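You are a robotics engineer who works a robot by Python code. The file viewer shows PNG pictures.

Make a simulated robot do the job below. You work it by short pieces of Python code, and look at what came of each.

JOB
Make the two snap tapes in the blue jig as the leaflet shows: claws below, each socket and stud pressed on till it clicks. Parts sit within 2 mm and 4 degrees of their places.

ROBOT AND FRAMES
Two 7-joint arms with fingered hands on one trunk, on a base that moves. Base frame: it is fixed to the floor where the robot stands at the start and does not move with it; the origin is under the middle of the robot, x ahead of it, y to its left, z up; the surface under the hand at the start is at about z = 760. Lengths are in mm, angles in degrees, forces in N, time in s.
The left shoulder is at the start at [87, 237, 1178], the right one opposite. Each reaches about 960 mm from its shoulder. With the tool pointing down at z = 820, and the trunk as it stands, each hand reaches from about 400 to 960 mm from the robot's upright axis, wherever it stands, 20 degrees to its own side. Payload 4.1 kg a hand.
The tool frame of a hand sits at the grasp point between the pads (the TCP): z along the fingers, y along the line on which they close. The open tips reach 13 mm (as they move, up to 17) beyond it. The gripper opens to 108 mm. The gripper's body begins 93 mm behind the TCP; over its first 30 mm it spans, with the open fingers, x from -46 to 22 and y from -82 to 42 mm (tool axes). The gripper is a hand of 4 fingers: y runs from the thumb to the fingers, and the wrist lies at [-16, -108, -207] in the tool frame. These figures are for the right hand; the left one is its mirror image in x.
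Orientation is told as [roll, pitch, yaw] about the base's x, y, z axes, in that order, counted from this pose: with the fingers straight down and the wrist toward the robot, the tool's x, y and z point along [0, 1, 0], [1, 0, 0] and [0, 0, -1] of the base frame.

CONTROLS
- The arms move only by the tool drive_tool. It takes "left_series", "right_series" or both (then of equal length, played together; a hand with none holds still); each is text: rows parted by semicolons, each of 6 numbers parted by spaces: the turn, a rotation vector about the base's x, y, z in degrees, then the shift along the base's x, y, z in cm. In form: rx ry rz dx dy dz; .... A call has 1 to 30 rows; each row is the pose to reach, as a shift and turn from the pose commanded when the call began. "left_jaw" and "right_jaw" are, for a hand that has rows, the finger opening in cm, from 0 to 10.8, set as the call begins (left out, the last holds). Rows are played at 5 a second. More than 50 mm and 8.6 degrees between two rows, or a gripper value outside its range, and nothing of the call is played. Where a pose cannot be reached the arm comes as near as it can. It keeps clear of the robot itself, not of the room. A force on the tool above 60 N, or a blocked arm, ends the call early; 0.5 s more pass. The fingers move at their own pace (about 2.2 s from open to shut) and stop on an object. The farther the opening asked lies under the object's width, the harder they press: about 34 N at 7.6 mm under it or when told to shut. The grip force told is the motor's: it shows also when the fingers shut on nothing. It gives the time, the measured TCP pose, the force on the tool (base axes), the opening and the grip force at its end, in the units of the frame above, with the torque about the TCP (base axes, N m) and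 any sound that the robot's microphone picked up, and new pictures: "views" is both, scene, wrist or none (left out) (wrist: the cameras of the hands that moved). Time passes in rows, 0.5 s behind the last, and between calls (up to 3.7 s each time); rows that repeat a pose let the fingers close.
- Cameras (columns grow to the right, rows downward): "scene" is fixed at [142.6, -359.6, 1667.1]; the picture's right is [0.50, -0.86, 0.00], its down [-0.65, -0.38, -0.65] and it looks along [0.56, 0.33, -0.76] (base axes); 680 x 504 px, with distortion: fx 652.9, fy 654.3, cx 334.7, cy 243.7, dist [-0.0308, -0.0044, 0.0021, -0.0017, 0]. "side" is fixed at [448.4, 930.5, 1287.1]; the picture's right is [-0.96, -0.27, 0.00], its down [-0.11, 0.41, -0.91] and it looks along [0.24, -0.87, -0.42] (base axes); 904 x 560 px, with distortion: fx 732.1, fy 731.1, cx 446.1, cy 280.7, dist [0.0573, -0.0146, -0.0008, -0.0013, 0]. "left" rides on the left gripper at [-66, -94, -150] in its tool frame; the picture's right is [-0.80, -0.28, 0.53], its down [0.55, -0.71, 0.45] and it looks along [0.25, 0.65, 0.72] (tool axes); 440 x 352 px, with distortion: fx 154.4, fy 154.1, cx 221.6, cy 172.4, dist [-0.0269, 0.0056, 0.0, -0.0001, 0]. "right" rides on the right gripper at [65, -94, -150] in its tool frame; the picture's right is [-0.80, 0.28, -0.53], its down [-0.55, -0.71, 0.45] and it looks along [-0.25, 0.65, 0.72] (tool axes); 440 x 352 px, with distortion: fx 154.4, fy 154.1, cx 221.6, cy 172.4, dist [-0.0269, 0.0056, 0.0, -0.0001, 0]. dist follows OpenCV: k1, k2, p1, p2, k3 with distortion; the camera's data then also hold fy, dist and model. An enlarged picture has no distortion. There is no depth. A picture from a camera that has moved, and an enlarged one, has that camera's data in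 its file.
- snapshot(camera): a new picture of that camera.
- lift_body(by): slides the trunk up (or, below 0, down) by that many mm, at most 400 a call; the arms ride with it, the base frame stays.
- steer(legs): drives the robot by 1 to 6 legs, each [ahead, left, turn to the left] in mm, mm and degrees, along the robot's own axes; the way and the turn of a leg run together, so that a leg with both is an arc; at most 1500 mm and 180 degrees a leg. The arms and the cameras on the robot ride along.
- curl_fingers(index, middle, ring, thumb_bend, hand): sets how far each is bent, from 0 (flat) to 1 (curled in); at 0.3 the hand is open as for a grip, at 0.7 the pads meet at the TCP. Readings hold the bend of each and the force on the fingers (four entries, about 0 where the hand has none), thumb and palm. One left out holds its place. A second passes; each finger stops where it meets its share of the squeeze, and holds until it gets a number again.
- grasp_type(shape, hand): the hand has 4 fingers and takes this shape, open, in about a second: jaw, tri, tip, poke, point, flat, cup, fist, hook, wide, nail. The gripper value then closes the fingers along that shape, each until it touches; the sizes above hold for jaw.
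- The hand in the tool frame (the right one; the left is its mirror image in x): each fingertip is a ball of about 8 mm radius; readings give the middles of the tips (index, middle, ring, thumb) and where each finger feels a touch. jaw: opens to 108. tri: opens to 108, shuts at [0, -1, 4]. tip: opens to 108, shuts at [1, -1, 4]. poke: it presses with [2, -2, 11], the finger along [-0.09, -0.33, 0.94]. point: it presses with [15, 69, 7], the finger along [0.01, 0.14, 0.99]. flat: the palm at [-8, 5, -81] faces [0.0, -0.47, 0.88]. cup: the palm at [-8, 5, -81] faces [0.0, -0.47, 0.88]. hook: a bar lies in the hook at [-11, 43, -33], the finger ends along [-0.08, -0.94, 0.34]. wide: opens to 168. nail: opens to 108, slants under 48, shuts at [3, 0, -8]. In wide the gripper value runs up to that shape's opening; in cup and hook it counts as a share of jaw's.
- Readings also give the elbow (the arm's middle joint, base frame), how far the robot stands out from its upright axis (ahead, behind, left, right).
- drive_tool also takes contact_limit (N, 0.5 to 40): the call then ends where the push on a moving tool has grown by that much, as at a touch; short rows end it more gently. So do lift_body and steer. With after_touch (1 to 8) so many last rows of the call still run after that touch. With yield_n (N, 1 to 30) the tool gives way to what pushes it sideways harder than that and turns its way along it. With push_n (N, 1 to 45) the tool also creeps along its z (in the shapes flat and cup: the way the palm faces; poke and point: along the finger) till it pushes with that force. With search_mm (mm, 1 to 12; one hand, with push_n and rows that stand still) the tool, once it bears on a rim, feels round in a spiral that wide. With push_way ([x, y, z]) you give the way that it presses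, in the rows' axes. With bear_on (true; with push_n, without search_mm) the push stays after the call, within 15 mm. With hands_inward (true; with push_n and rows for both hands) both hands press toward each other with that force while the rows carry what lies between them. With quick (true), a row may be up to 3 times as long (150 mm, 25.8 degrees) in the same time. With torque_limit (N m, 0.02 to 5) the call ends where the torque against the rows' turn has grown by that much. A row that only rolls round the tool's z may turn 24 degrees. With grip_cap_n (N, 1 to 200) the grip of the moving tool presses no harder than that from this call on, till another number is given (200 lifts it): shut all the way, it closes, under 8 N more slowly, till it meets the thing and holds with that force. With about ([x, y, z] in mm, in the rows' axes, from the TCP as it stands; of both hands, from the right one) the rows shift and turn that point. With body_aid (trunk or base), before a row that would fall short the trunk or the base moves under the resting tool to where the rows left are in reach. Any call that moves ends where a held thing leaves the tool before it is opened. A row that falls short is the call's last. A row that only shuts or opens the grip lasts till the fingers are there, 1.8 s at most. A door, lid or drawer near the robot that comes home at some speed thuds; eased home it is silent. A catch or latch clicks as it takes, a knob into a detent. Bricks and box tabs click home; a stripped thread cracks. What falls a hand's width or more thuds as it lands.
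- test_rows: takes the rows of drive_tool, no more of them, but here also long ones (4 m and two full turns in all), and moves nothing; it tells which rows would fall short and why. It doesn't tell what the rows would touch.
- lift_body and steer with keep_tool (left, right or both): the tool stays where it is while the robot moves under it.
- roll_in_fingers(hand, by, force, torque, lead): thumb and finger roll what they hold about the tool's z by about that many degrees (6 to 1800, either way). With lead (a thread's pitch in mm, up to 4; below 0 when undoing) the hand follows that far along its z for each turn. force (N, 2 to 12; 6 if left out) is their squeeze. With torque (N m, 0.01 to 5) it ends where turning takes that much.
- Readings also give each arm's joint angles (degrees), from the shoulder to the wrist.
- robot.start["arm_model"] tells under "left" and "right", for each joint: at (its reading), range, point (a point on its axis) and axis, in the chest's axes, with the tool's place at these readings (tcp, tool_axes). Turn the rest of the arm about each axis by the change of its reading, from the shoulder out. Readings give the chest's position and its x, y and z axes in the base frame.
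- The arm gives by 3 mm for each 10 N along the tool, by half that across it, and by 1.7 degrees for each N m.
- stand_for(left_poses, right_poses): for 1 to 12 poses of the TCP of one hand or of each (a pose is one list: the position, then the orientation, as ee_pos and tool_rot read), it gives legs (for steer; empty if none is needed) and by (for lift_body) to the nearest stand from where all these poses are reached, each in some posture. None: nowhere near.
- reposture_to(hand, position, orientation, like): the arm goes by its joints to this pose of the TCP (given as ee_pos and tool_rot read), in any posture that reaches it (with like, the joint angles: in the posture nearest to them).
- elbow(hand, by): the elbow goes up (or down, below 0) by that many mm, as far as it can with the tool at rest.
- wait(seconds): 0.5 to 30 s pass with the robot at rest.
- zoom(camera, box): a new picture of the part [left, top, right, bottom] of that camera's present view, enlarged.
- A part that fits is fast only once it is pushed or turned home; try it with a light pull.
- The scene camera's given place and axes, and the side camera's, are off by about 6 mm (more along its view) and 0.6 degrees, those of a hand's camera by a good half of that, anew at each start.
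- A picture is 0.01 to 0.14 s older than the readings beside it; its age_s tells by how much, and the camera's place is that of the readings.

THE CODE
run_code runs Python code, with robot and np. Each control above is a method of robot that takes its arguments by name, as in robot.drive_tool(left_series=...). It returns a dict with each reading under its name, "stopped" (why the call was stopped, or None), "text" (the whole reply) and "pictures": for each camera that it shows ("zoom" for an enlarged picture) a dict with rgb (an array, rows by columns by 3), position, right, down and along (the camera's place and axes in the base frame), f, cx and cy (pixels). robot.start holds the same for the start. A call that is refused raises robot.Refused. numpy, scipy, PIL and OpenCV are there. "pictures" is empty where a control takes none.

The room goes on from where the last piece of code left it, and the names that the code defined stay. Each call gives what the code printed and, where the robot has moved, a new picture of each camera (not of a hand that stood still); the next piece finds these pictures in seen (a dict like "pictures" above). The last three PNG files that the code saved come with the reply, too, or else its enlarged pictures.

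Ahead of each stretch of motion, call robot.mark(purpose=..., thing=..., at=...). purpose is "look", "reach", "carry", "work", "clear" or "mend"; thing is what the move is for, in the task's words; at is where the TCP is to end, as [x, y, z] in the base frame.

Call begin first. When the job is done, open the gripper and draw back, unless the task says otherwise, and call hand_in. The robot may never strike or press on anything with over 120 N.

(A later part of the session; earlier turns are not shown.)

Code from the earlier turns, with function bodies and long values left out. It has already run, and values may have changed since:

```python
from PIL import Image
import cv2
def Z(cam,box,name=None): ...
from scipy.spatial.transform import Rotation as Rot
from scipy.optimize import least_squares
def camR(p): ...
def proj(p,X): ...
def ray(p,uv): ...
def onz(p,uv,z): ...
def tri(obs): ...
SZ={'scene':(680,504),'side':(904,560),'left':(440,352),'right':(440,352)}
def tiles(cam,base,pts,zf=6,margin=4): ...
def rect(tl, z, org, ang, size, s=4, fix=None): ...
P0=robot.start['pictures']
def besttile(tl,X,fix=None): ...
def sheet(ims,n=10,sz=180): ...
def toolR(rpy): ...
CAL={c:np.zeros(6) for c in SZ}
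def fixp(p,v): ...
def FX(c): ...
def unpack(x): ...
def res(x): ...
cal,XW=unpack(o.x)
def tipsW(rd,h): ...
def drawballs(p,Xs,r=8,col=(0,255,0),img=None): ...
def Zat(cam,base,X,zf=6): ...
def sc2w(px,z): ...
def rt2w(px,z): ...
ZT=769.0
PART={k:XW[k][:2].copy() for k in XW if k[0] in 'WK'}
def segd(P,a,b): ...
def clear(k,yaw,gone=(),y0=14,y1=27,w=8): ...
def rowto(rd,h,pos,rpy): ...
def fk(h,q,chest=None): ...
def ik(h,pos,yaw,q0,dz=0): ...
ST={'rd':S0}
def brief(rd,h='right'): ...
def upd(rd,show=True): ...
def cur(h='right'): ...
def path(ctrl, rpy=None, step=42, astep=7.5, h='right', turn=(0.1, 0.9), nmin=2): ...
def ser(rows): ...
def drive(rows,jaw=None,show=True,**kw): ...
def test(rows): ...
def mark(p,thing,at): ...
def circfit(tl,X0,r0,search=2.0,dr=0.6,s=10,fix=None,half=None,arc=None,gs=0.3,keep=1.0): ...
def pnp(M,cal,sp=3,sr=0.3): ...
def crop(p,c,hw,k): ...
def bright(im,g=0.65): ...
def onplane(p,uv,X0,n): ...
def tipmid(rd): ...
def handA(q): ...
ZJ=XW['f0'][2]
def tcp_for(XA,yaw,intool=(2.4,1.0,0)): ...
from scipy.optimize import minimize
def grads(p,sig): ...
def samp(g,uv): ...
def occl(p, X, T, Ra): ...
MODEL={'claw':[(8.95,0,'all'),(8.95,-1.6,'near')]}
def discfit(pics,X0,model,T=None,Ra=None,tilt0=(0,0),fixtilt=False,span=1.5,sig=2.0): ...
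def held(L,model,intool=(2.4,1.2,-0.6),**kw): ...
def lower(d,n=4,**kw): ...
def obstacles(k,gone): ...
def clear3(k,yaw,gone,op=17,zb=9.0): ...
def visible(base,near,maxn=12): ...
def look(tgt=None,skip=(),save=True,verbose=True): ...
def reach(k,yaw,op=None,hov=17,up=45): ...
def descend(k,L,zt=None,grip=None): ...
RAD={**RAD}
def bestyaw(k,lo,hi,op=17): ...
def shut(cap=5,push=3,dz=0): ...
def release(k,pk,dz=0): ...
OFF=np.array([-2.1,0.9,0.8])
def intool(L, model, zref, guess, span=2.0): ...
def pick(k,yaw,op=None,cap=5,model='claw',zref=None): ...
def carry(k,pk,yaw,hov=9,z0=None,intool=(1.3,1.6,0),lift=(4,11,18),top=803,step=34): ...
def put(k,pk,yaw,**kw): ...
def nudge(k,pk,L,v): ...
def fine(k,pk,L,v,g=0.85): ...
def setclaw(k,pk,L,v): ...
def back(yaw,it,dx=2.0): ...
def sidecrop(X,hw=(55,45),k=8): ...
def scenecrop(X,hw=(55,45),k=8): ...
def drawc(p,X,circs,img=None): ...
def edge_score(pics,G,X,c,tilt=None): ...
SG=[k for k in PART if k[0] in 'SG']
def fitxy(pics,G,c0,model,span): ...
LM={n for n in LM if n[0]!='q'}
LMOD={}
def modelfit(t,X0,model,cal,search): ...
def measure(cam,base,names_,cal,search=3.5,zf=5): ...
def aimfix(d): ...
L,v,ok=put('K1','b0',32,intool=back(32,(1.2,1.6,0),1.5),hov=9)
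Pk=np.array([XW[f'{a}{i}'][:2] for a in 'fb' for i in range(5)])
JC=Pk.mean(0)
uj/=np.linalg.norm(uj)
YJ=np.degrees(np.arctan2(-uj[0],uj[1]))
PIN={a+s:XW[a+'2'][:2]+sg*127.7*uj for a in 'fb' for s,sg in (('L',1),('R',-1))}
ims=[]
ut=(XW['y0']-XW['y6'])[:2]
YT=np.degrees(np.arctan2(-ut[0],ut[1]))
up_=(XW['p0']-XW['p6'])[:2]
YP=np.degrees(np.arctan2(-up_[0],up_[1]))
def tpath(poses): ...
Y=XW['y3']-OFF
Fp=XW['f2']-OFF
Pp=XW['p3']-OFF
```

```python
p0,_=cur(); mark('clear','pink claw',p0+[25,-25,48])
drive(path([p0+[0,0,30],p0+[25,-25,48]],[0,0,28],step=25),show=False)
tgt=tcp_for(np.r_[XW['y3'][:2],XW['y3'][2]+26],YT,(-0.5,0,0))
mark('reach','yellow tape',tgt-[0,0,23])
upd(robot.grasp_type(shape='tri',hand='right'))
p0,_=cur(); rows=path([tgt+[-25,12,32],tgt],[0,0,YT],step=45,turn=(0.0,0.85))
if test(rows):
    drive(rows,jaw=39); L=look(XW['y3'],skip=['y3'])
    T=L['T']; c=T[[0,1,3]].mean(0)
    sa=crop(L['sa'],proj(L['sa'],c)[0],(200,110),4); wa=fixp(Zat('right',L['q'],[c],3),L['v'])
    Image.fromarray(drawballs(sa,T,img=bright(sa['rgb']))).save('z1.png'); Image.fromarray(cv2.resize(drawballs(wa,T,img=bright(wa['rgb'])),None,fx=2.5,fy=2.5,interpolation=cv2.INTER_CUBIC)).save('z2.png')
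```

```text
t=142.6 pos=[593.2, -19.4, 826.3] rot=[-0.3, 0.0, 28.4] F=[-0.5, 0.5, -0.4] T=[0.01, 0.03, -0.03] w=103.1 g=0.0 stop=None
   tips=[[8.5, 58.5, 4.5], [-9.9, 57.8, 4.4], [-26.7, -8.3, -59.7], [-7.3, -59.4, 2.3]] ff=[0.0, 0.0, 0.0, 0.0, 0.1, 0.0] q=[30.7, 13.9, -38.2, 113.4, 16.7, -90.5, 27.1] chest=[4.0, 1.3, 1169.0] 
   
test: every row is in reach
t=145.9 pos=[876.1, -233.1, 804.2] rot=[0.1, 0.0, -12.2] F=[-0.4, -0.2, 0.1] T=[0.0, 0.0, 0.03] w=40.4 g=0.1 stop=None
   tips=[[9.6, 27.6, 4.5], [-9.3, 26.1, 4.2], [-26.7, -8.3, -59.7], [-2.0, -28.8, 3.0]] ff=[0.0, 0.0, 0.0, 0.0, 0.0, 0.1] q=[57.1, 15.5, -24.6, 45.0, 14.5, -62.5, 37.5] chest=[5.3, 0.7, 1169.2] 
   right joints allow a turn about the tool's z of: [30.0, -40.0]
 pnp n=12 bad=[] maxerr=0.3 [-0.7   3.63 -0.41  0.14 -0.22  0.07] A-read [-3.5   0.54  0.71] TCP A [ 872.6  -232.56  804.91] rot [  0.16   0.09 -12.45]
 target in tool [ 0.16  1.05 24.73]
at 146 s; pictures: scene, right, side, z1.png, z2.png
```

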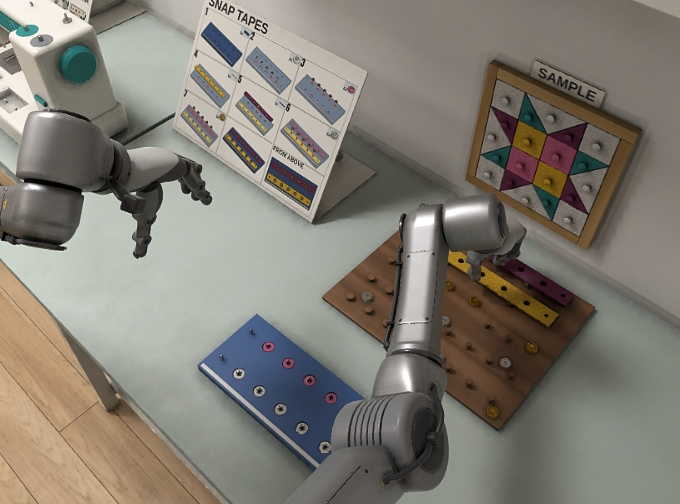

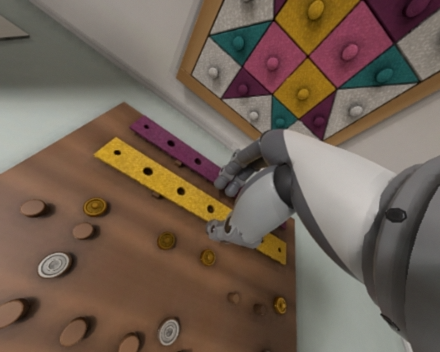

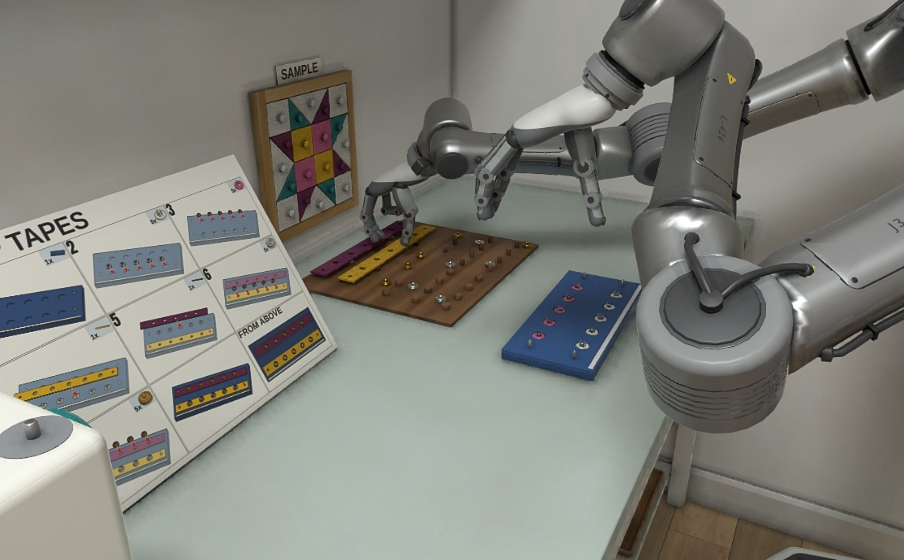

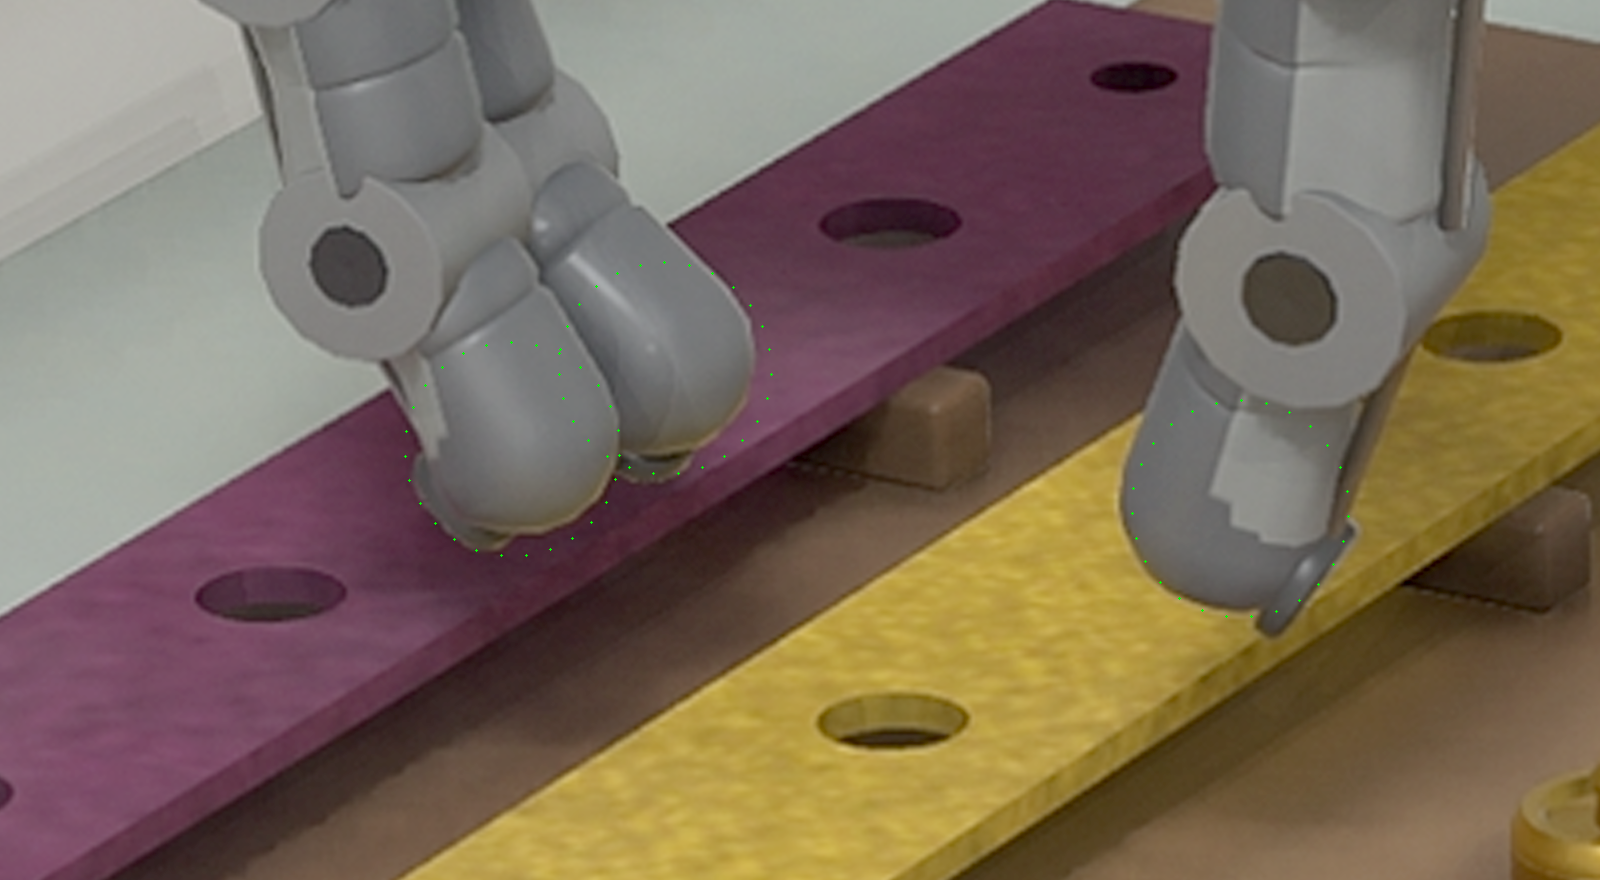

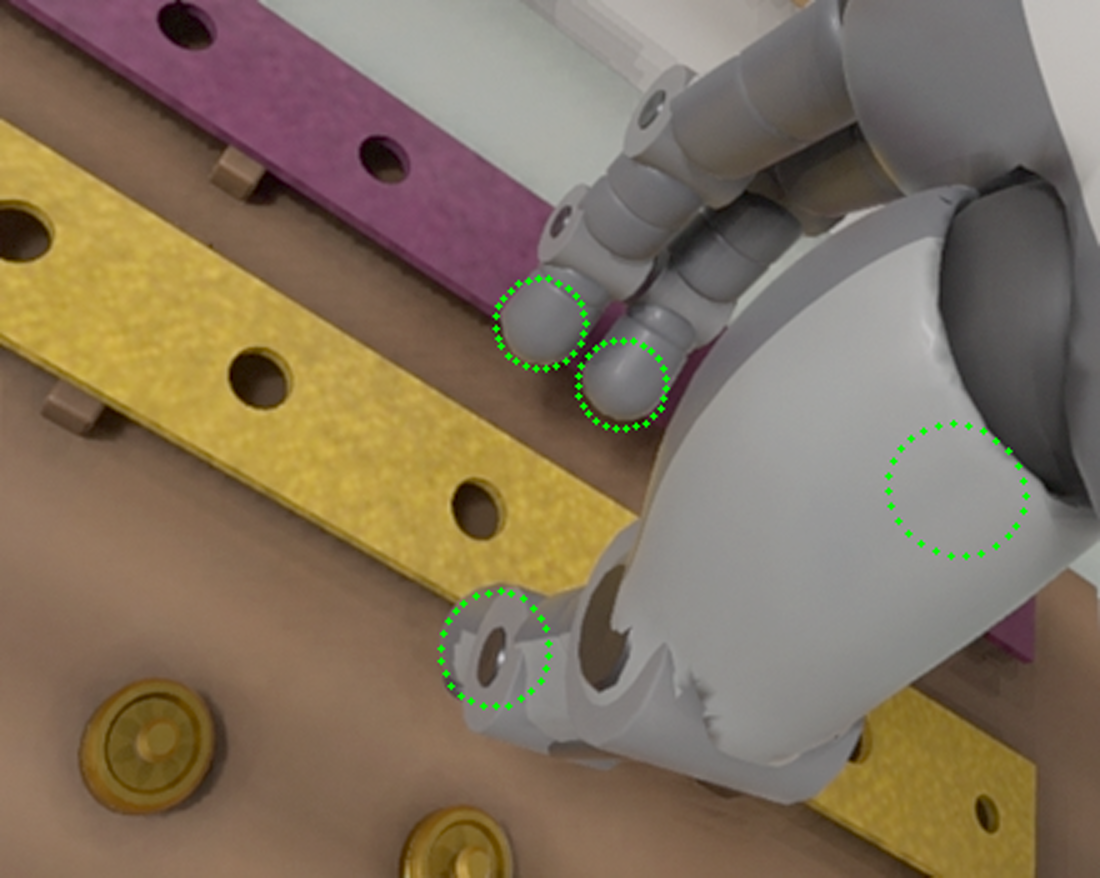

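```python
d=XW['y3']-L['pa']-L['Ra']@np.array([-0.5,-0.2,0]); d[2]=782.6-L['pa'][2]; print(d)
lower(d,n=5,contact_limit=3)
def show3(L,name='z1.png'):
    T=L['T']; c=T[[0,1,3]].mean(0); sa=crop(L['sa'],proj(L['sa'],c)[0],(170,100),3); wa=fixp(Zat('right',L['q'],[c],4),L['v'])
    Image.fromarray(np.hstack([bright(sa['rgb']),cv2.resize(bright(wa['rgb']),(752,600),interpolation=cv2.INTER_CUBIC)])).save(name)
L=look(XW['y3'],save=False); show3(L,'z0.png'); tl=L['Ra'].T@(XW['y3']-L['pa'])
if not ST['rd']['stopped'] and abs(tl[2]-2.6)<0.9 and abs(tl[0]+.5)<1.5:
    drive(np.zeros((4,6)),jaw=0,grip_cap_n=9)
    LM-={f'y{i}' for i in range(7)}; L=look(XW['y3'],save=False); show3(L)
```

```text
[  1.34   0.45 -22.31]
t=147.3 pos=[876.6, -233.3, 783.2] rot=[0.1, 0.0, -12.2] F=[-0.8, -0.3, -0.3] T=[-0.01, -0.01, -0.06] w=40.4 g=0.1 stop=None
   tips=[[9.6, 27.6, 4.5], [-9.3, 26.1, 4.2], [-26.7, -8.3, -59.7], [-2.0, -28.8, 3.0]] ff=[0.0, 0.5, 0.1, 0.0, 0.1, 0.0] q=[57.3, 14.4, -25.3, 40.8, 14.3, -58.7, 37.8] chest=[5.1, 0.7, 1169.2] 
   right_touch: [-, [-7.8, 39.3, 3.6], -, -] | right joints allow a turn about the tool's z of: [20.0, -40.0]
 pnp n=12 bad=[] maxerr=0.14 [-1.41  1.61 -0.08  0.01 -0.23  0.08] A-read [-2.78  1.32  0.82] TCP A [ 873.82 -231.98  784.02] rot [  0.17   0.07 -12.43]
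 target in tool [-0.61 -0.05  3.84]
at 147 s; pictures: scene, right, side, z0.png
```

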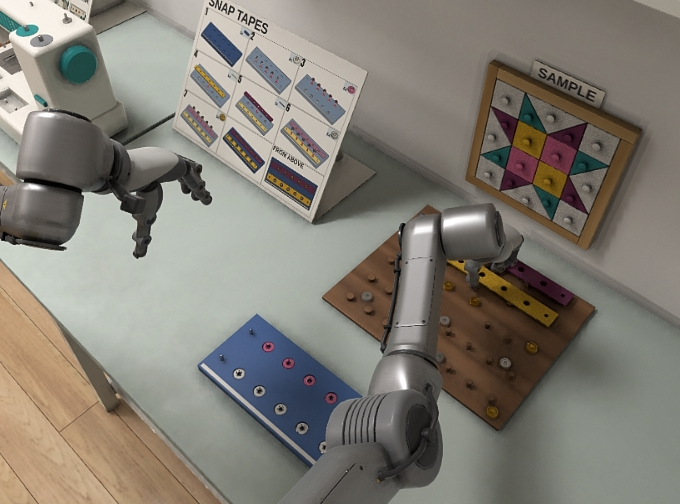

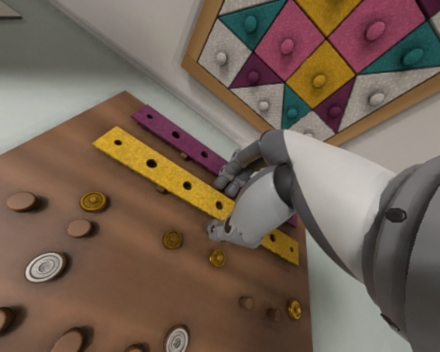

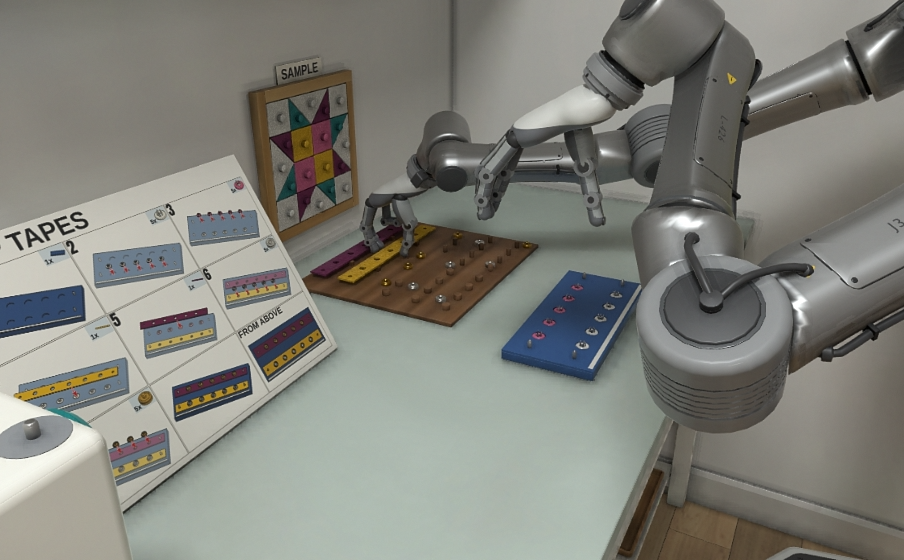

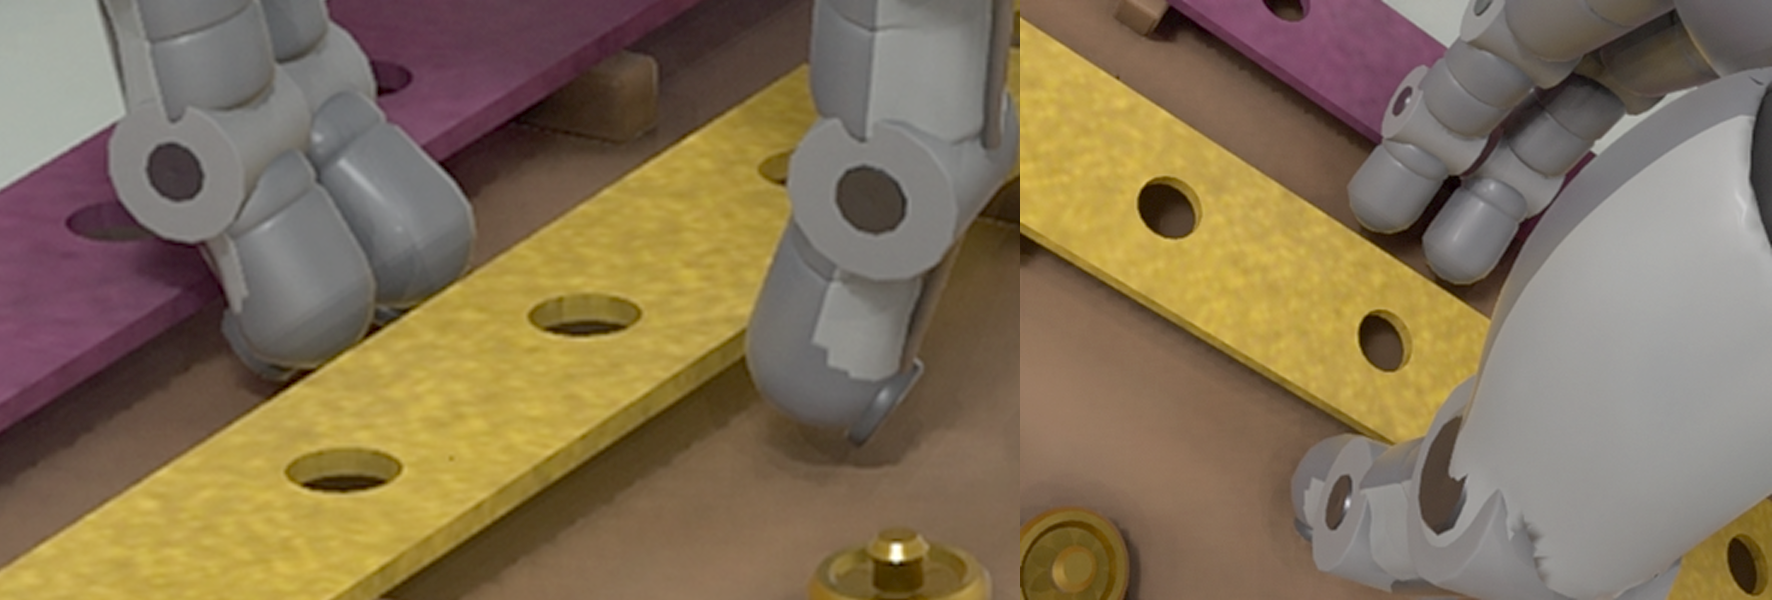

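```python
d=L['Ra']@np.array([0,-0.9,0]); d[2]=-1.6
drive([np.r_[0,0,0,d/10]])
drive(np.zeros((4,6)),jaw=0,grip_cap_n=9)
LM-={f'y{i}' for i in range(7)}; L=look(XW['y3'],save=False); show3(L)
M=measure('right',L['base'],['y0','y1','y2','y3','y6','p0','p1','p2'],L['v'],search=2.5); print({n:np.round(m['X']-XW[n],1)[:2].tolist() for n,m in M.items()})
```

```text
t=147.8 pos=[876.1, -232.0, 780.8] rot=[0.1, -0.1, -12.3] F=[-0.3, -0.4, 2.7] T=[-0.03, -0.08, -0.03] w=40.4 g=0.1 stop=None
   tips=[[9.6, 27.6, 4.5], [-9.3, 26.1, 4.2], [-26.7, -8.3, -59.7], [-2.0, -28.8, 3.0]] ff=[0.0, 2.2, 0.0, 0.1, 0.0, 0.0] q=[57.0, 14.4, -25.4, 41.0, 14.0, -58.6, 38.1] chest=[4.8, 0.8, 1169.2] 
   right_touch: [-, [-9.7, 40.6, 2.6], -, -] | right joints allow a turn about the tool's z of: [20.0, -40.0]
t=149.7 pos=[876.2, -232.2, 780.6] rot=[0.0, 0.0, -12.2] F=[-0.1, -0.8, 0.3] T=[0.01, 0.05, 0.01] w=26.6 g=9.4 stop=None
   tips=[[8.4, 20.2, 4.5], [-9.9, 19.8, 4.2], [-27.1, -7.4, -67.9], [-1.3, -24.7, 3.7]] ff=[4.2, 5.0, 0.1, 0.0, 10.3, 0.1] q=[57.1, 14.4, -25.4, 40.8, 14.2, -58.6, 37.9] chest=[5.1, 0.8, 1169.2] 
   left_mean force: [0.03, 0.27, -0.09] | right_mean force: [-0.57, -0.1, 1.95] | right_touch: [[8.6, 14.9, 3.6], [-10.0, 13.7, 4.7], -, [-0.5, -19.1, 4.1]] | right joints allow a turn about the tool's z of: [20.0, -40.0]
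 pnp n=9 bad=[] maxerr=0.15 [-0.63  1.79 -0.97  0.06 -0.25  0.15] A-read [-3.12  1.14  1.12] TCP A [ 873.08 -231.06  781.72] rot [  0.1    0.11 -12.46]
 target in tool [-1.34  0.87  1.54]
{'y0': [-0.6, 0.2], 'y1': [-1.1, 0.2], 'y2': [-1.7, 0.5], 'y3': [-2.4, 0.5], 'y6': [-4.1, 0.9], 'p0': [0.0, -0.1], 'p1': [-0.0, 0.0], 'p2': [-0.0, 0.1]}
at 150 s; pictures: scene, right, side, z1.png
```

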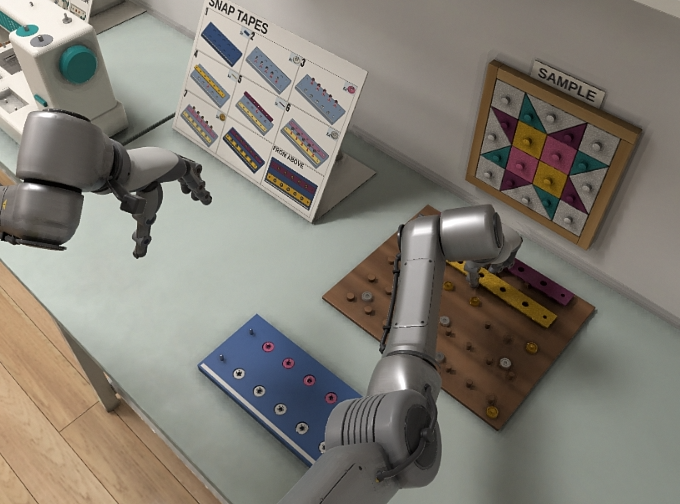

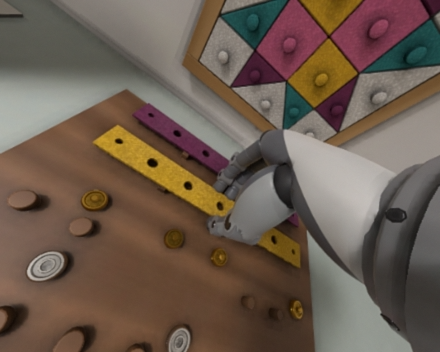

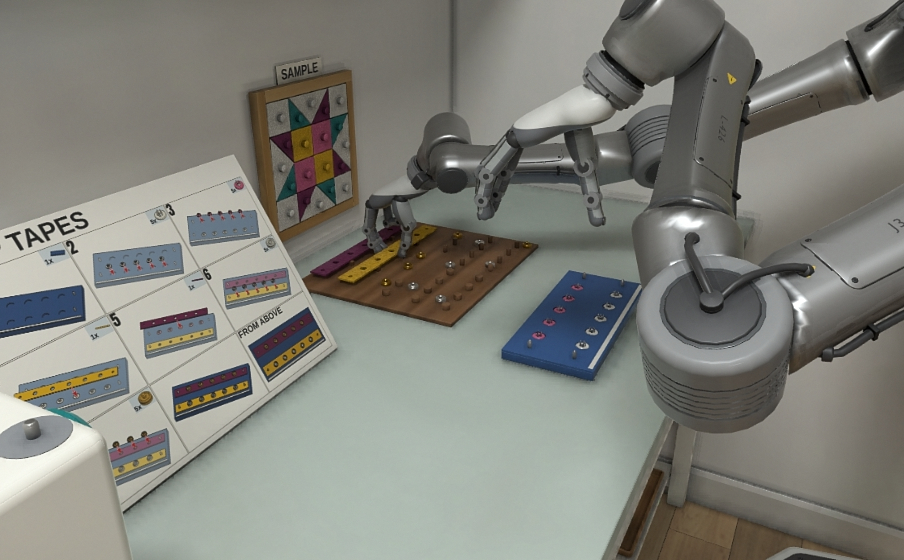

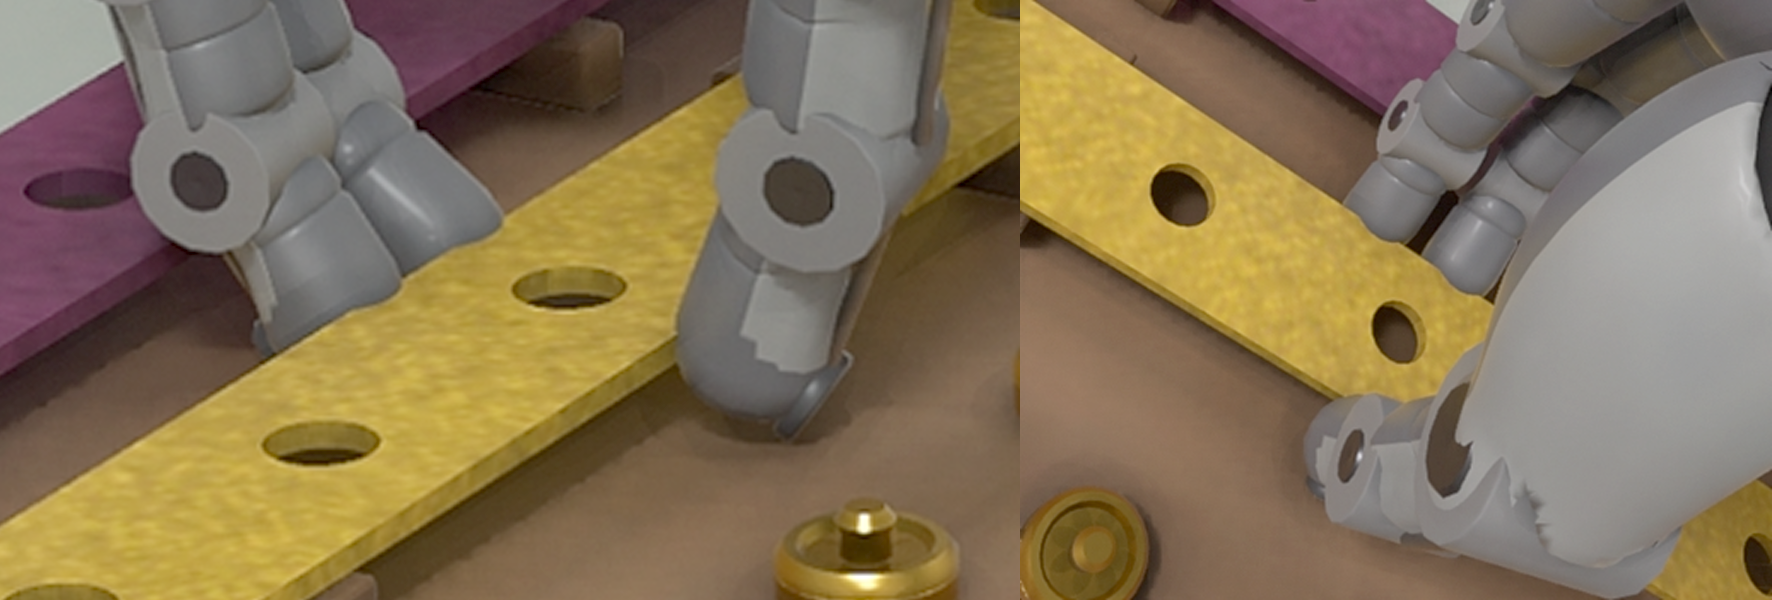

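```python
import inspect
for c in ['scene','side','right']:
    p=robot.snapshot(camera=c)['pictures'][c]
    Image.fromarray(p['rgb']).resize((p['rgb'].shape[1]*2,p['rgb'].shape[0]*2),Image.LANCZOS).save(f'v_{c}.png')
```

```text
at 150 s; pictures: v_scene.png, v_side.png, v_right.png
```

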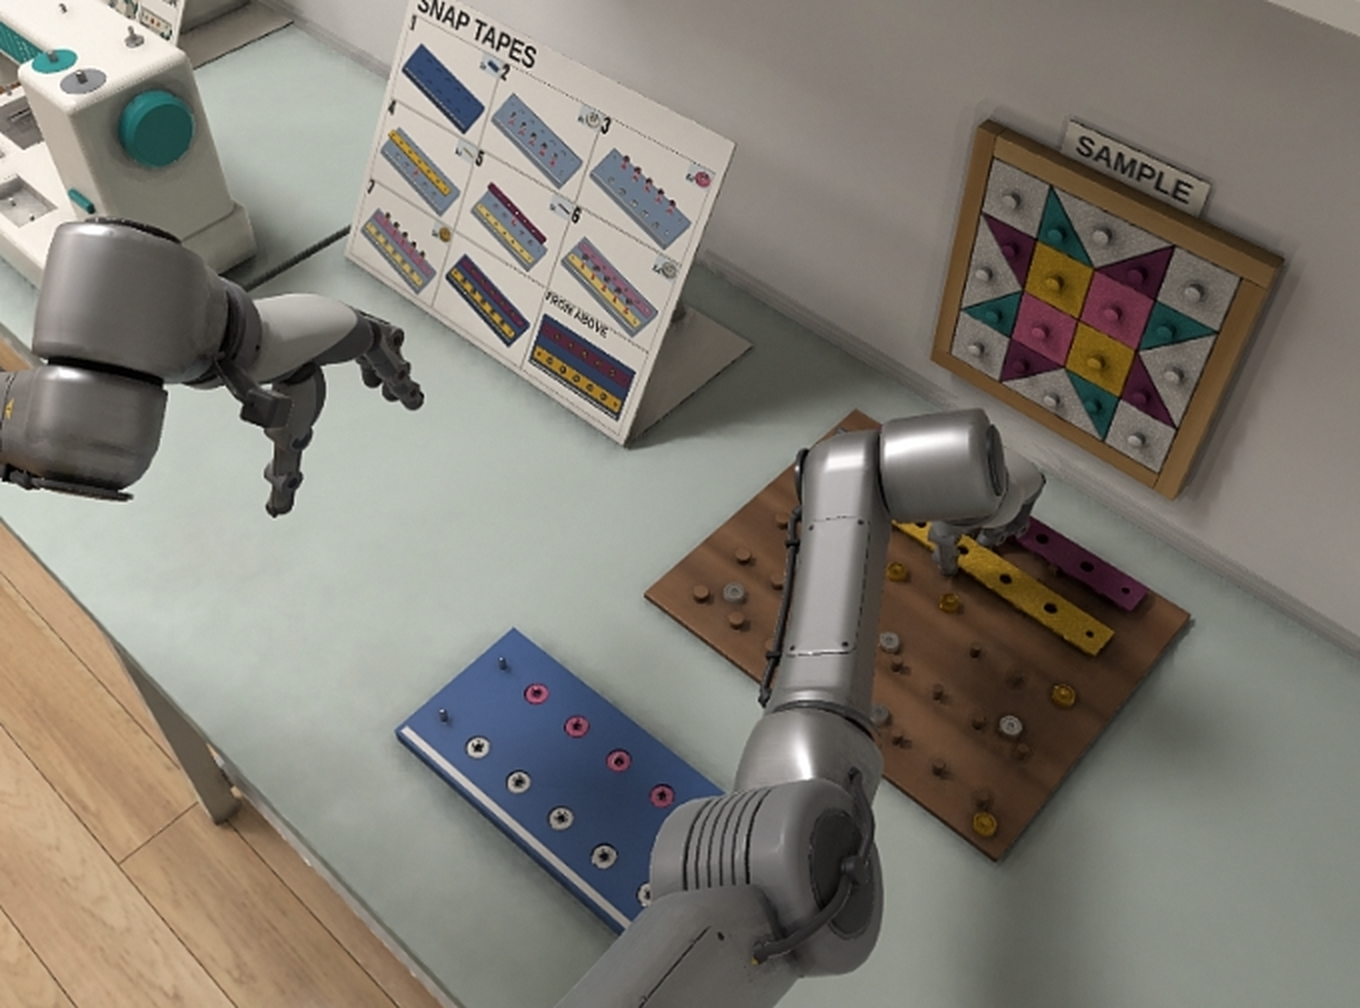

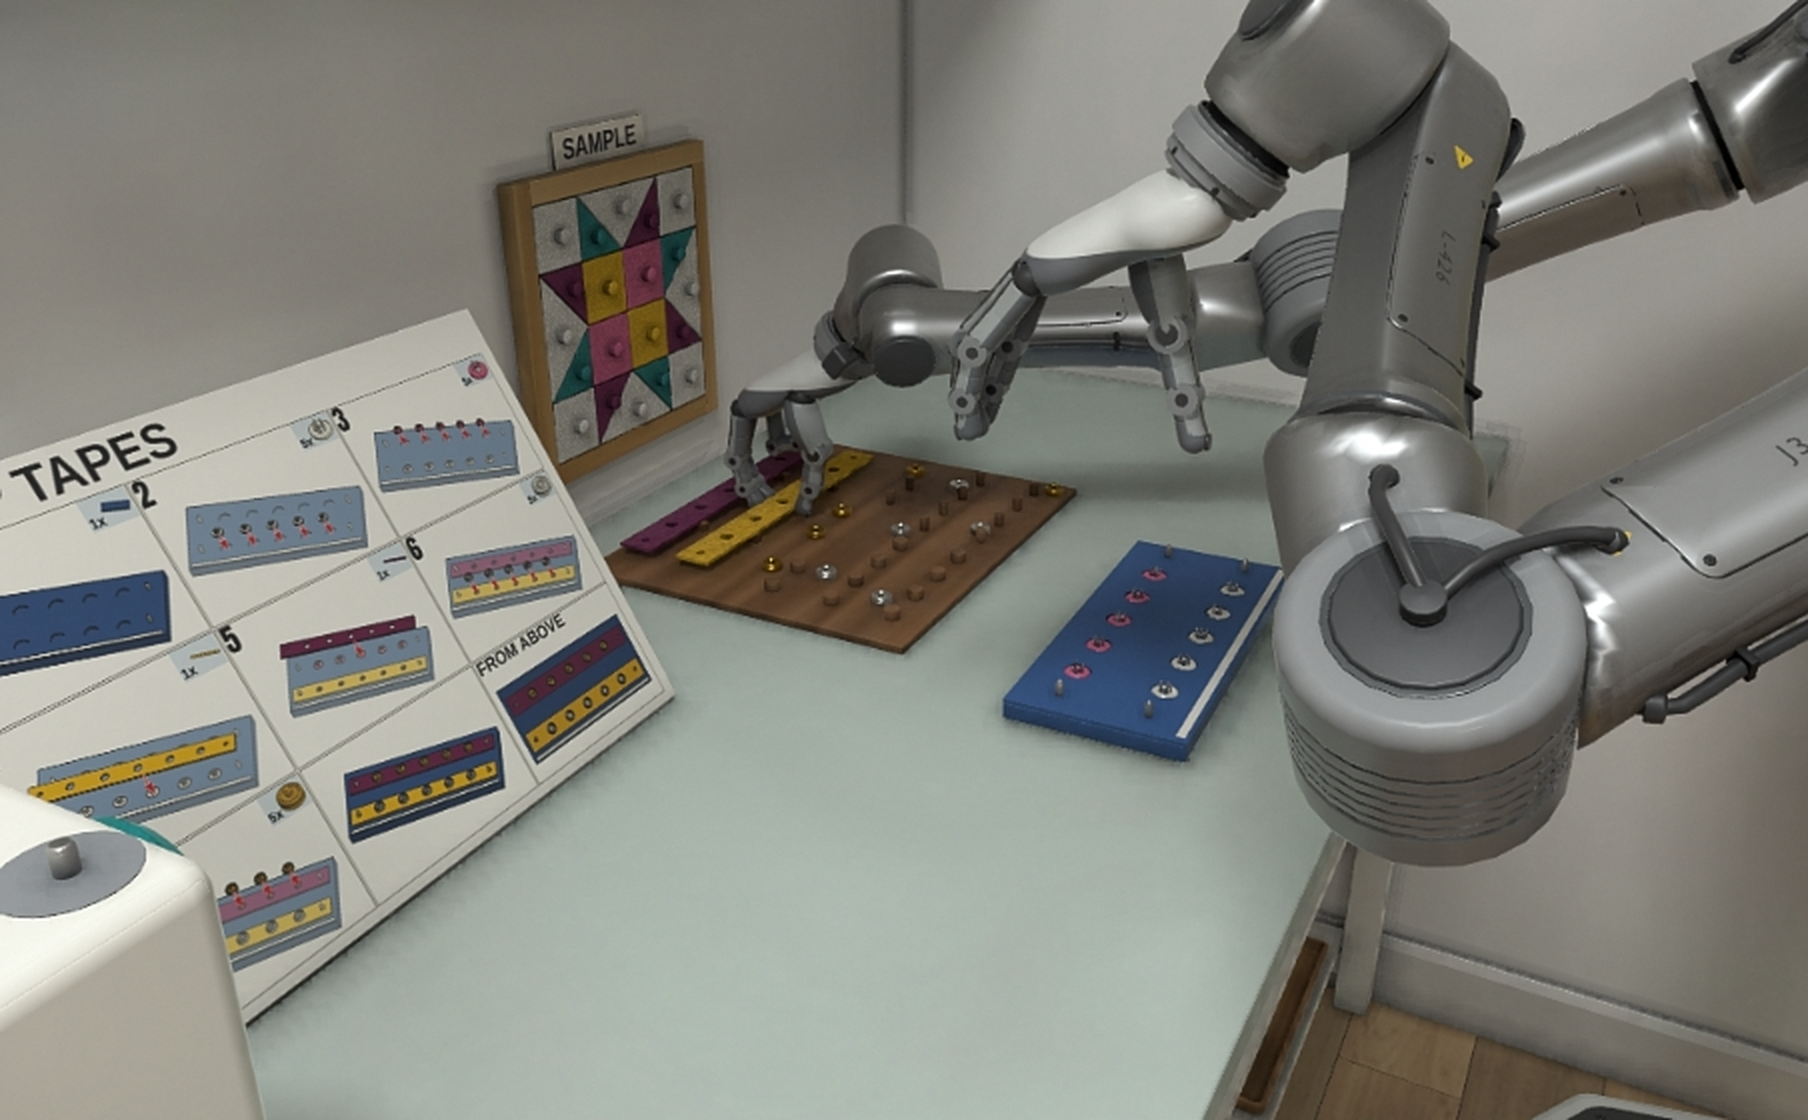

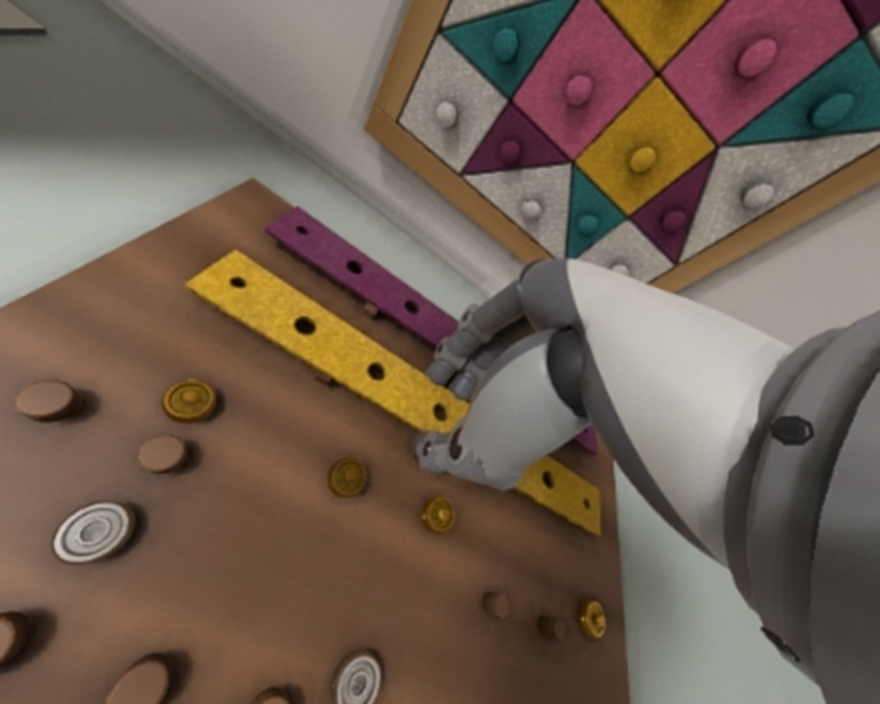

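```python
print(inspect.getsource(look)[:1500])
tgtY=tcp_for(np.r_[XW['f2'][:2],ZJ+20],-10.4,(-1.4,-1.6,4.5)); print(tgtY)
mark('carry','yellow tape',tgtY-[0,0,12])
rows=np.zeros((4,6)); rows[:,5]=[0.4,1.1,2.1,3.2]; rows[:,3]=[0,0,-0.1,-0.5]
rd=drive(rows)
L=look(np.array([870,-231,810.]))
a=sidecrop(np.array([870,-231,805.]),(85,60),6)
Image.fromarray(bright(a['rgb'])).save('z1.png')
Image.fromarray(L['base']['rgb']).resize((880,704),Image.LANCZOS).save('z2.png')
```

```text
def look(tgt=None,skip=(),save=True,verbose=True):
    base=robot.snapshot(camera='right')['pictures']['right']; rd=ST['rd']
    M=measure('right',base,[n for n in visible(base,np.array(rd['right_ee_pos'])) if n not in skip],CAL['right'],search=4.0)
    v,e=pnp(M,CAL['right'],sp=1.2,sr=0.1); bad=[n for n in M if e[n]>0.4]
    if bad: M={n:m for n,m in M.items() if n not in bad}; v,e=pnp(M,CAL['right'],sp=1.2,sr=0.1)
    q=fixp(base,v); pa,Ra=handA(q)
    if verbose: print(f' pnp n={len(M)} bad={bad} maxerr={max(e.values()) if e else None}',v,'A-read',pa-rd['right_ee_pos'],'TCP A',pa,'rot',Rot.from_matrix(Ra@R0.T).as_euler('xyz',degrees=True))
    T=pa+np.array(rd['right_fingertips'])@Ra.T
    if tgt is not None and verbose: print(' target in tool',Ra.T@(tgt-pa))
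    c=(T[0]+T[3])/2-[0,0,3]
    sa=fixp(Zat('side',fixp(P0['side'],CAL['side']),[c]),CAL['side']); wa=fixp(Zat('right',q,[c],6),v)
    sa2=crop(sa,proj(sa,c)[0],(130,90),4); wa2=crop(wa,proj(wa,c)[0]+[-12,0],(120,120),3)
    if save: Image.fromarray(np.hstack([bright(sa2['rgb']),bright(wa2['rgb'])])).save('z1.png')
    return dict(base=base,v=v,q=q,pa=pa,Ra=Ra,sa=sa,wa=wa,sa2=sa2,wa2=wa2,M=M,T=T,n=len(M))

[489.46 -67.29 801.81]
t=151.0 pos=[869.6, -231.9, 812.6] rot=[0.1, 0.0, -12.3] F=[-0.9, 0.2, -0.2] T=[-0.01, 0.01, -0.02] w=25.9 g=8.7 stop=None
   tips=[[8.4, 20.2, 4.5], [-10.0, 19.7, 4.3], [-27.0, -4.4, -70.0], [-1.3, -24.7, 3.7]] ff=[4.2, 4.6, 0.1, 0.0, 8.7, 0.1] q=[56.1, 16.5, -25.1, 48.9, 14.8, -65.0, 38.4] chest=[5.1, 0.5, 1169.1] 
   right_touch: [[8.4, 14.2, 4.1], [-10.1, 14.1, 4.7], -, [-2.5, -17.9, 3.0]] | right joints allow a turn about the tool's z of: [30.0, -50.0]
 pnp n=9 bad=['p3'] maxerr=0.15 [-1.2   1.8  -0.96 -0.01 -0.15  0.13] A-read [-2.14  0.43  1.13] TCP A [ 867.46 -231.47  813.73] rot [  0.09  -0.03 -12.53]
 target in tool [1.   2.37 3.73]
at 151 s; pictures: scene, right, side, z1.png, z2.png
```

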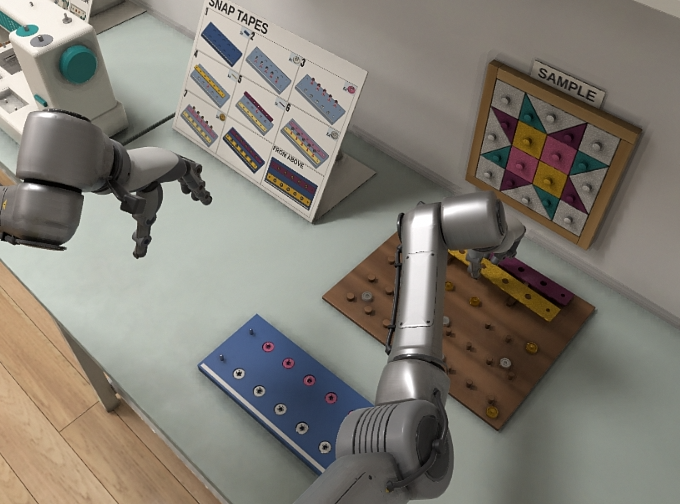

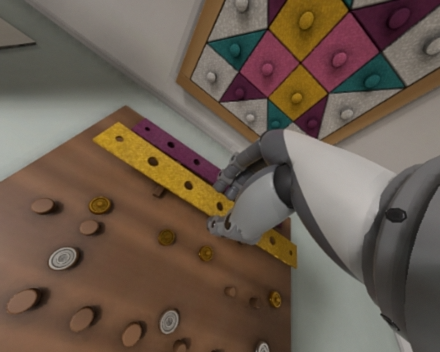

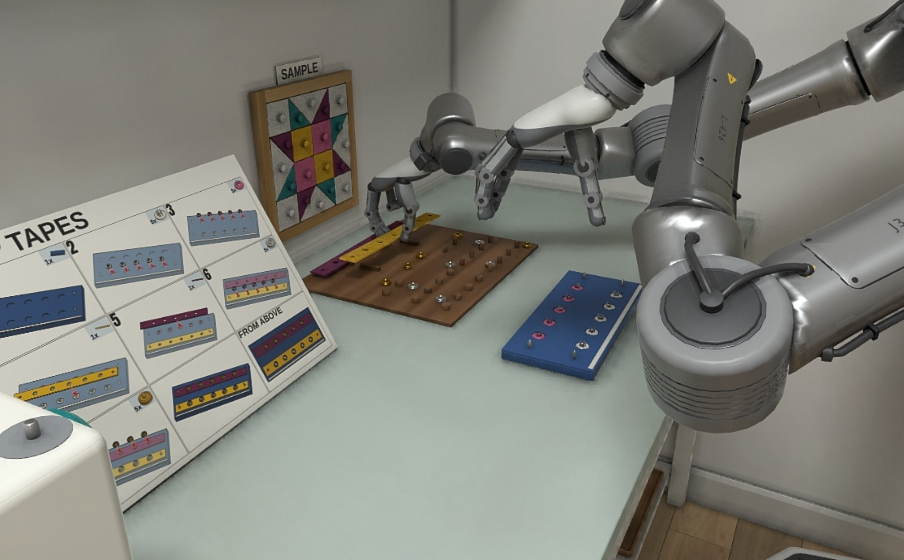

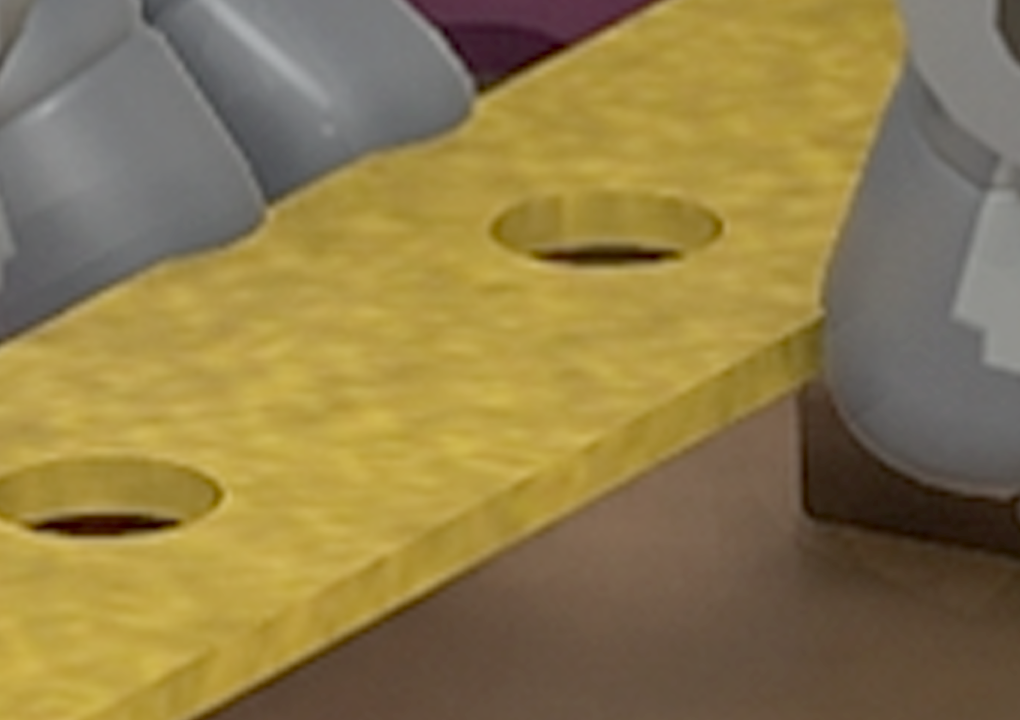

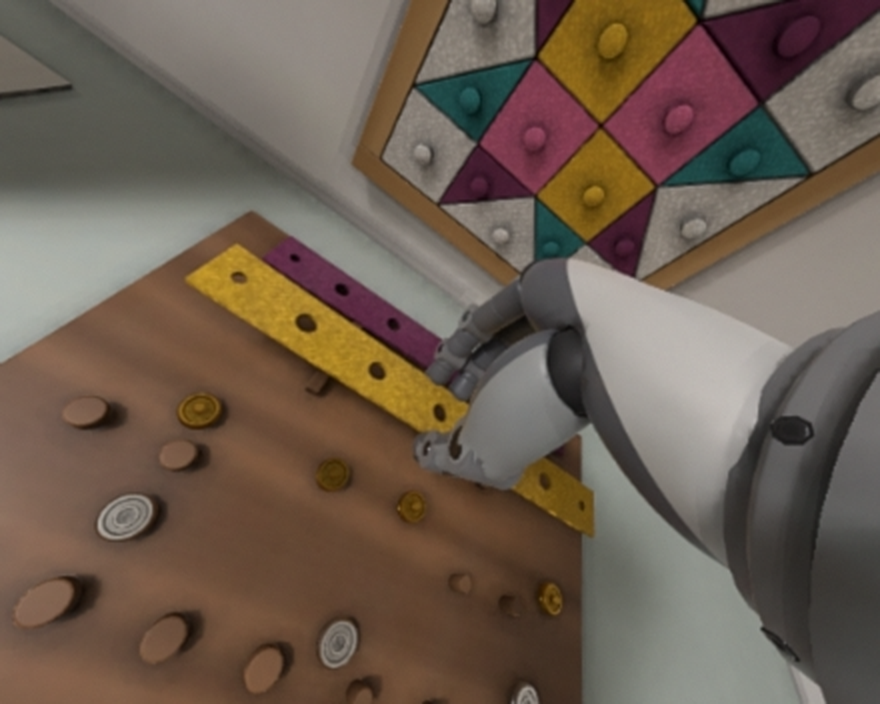

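```python
SH=np.array([127.7,89.8,44.9,0,-44.9,-89.8,-127.7]); RH=[3.6,5.65,5.65,5.65,5.65,5.65,3.6]
def tapeR(w): return Rot.from_euler('xyz',w,degrees=True).as_matrix()   # roll about x (end up/down), pitch about y (long axis), yaw
def tapeH(v): return v[:3]+np.c_[0*SH,SH,0*SH]@ (Rot.from_euler('z',v[5],degrees=True)*Rot.from_euler('xy',v[3:5],degrees=True)).as_matrix().T
def tapefit(L,v0,use,search=3.0,show='z1.png',prior=(5,5,5,5,5,5)):
    v=np.array(v0,float); cams={'side':(fixp(P0['side'],CAL['side']),CAL['side']),'scene':(fixp(P0['scene'],CAL['scene']),CAL['scene'])}
    if L is not None: cams['right']=(L['q'],L['v'])
    T={(c,i):Zat(c,cams[c][0],[tapeH(v)[i]],5 if c=='right' else 6) for c in use for i in use[c]}
    for it in range(2):
        H=tapeH(v); M={}
        for (c,i),t in T.items():
            r=circfit([t],H[i],RH[i],search=search if it==0 else 1.0,dr=0.25,fix=lambda p:fixp(p,cams[c][1]),half=RH[i]+search+3)
            if r: M[c,i]=r
        def f(x):
            H=tapeH(x); r=[]
            for (c,i),m in M.items(): r+=list((proj(m['p'],H[i])[0]-m['uv'])*np.linalg.norm(H[i]-m['p']['position'])/m['p']['f']/0.15)
            return np.r_[r,(x-np.array(v0))/np.array(prior)]
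        o=least_squares(f,v,loss='soft_l1'); v=o.x
    e=np.linalg.norm(o.fun[:-6].reshape(-1,2),axis=1)*0.15
    print(' tape',v,{f'{c[:2]}{i}':round(x,2) for (c,i),x in zip(M,e)})
    if show:
        rowsI=[np.hstack([cv2.resize(bright(M[c,i]['vis']),(170,170)) if (c,i) in M else np.zeros((170,170,3),np.uint8) for i in range(7)]) for c in use]
        Image.fromarray(np.vstack(rowsI)).save(show)
    if L is not None: print(' in tool',L['Ra'].T@(v[:3]-L['pa']),'ends',tapeH(v)[[0,6]])
    return v
c0=L['pa']+L['Ra']@np.array([-1.4,-1.6,1.5])
vY=tapefit(L,np.r_[c0,1.0,0,-13.2],{'side':[0,1,2,3,5,6],'scene':[4,5,6],'right':[0,1,2,3,5,6]},search=4)
```

```text
tape [ 865.42 -232.46  812.02    1.85    0.01  -13.49] {'si0': np.float64(0.07), 'si1': np.float64(0.06), 'si2': np.float64(0.07), 'si3': np.float64(0.15), 'si5': np.float64(0.05), 'si6': np.float64(0.07), 'sc4': np.float64(0.03), 'sc5': np.float64(0.04), 'sc6': np.float64(0.05), 'ri0': np.float64(0.02), 'ri1': np.float64(0.03), 'ri2': np.float64(0.05), 'ri3': np.float64(0.04), 'ri5': np.float64(0.06), 'ri6': np.float64(0.08)}
 in tool [-1.41 -1.78  1.7 ] ends [[ 895.18 -108.34  816.15]
 [ 835.65 -356.57  807.89]]
at 151 s; pictures: z1.png
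```

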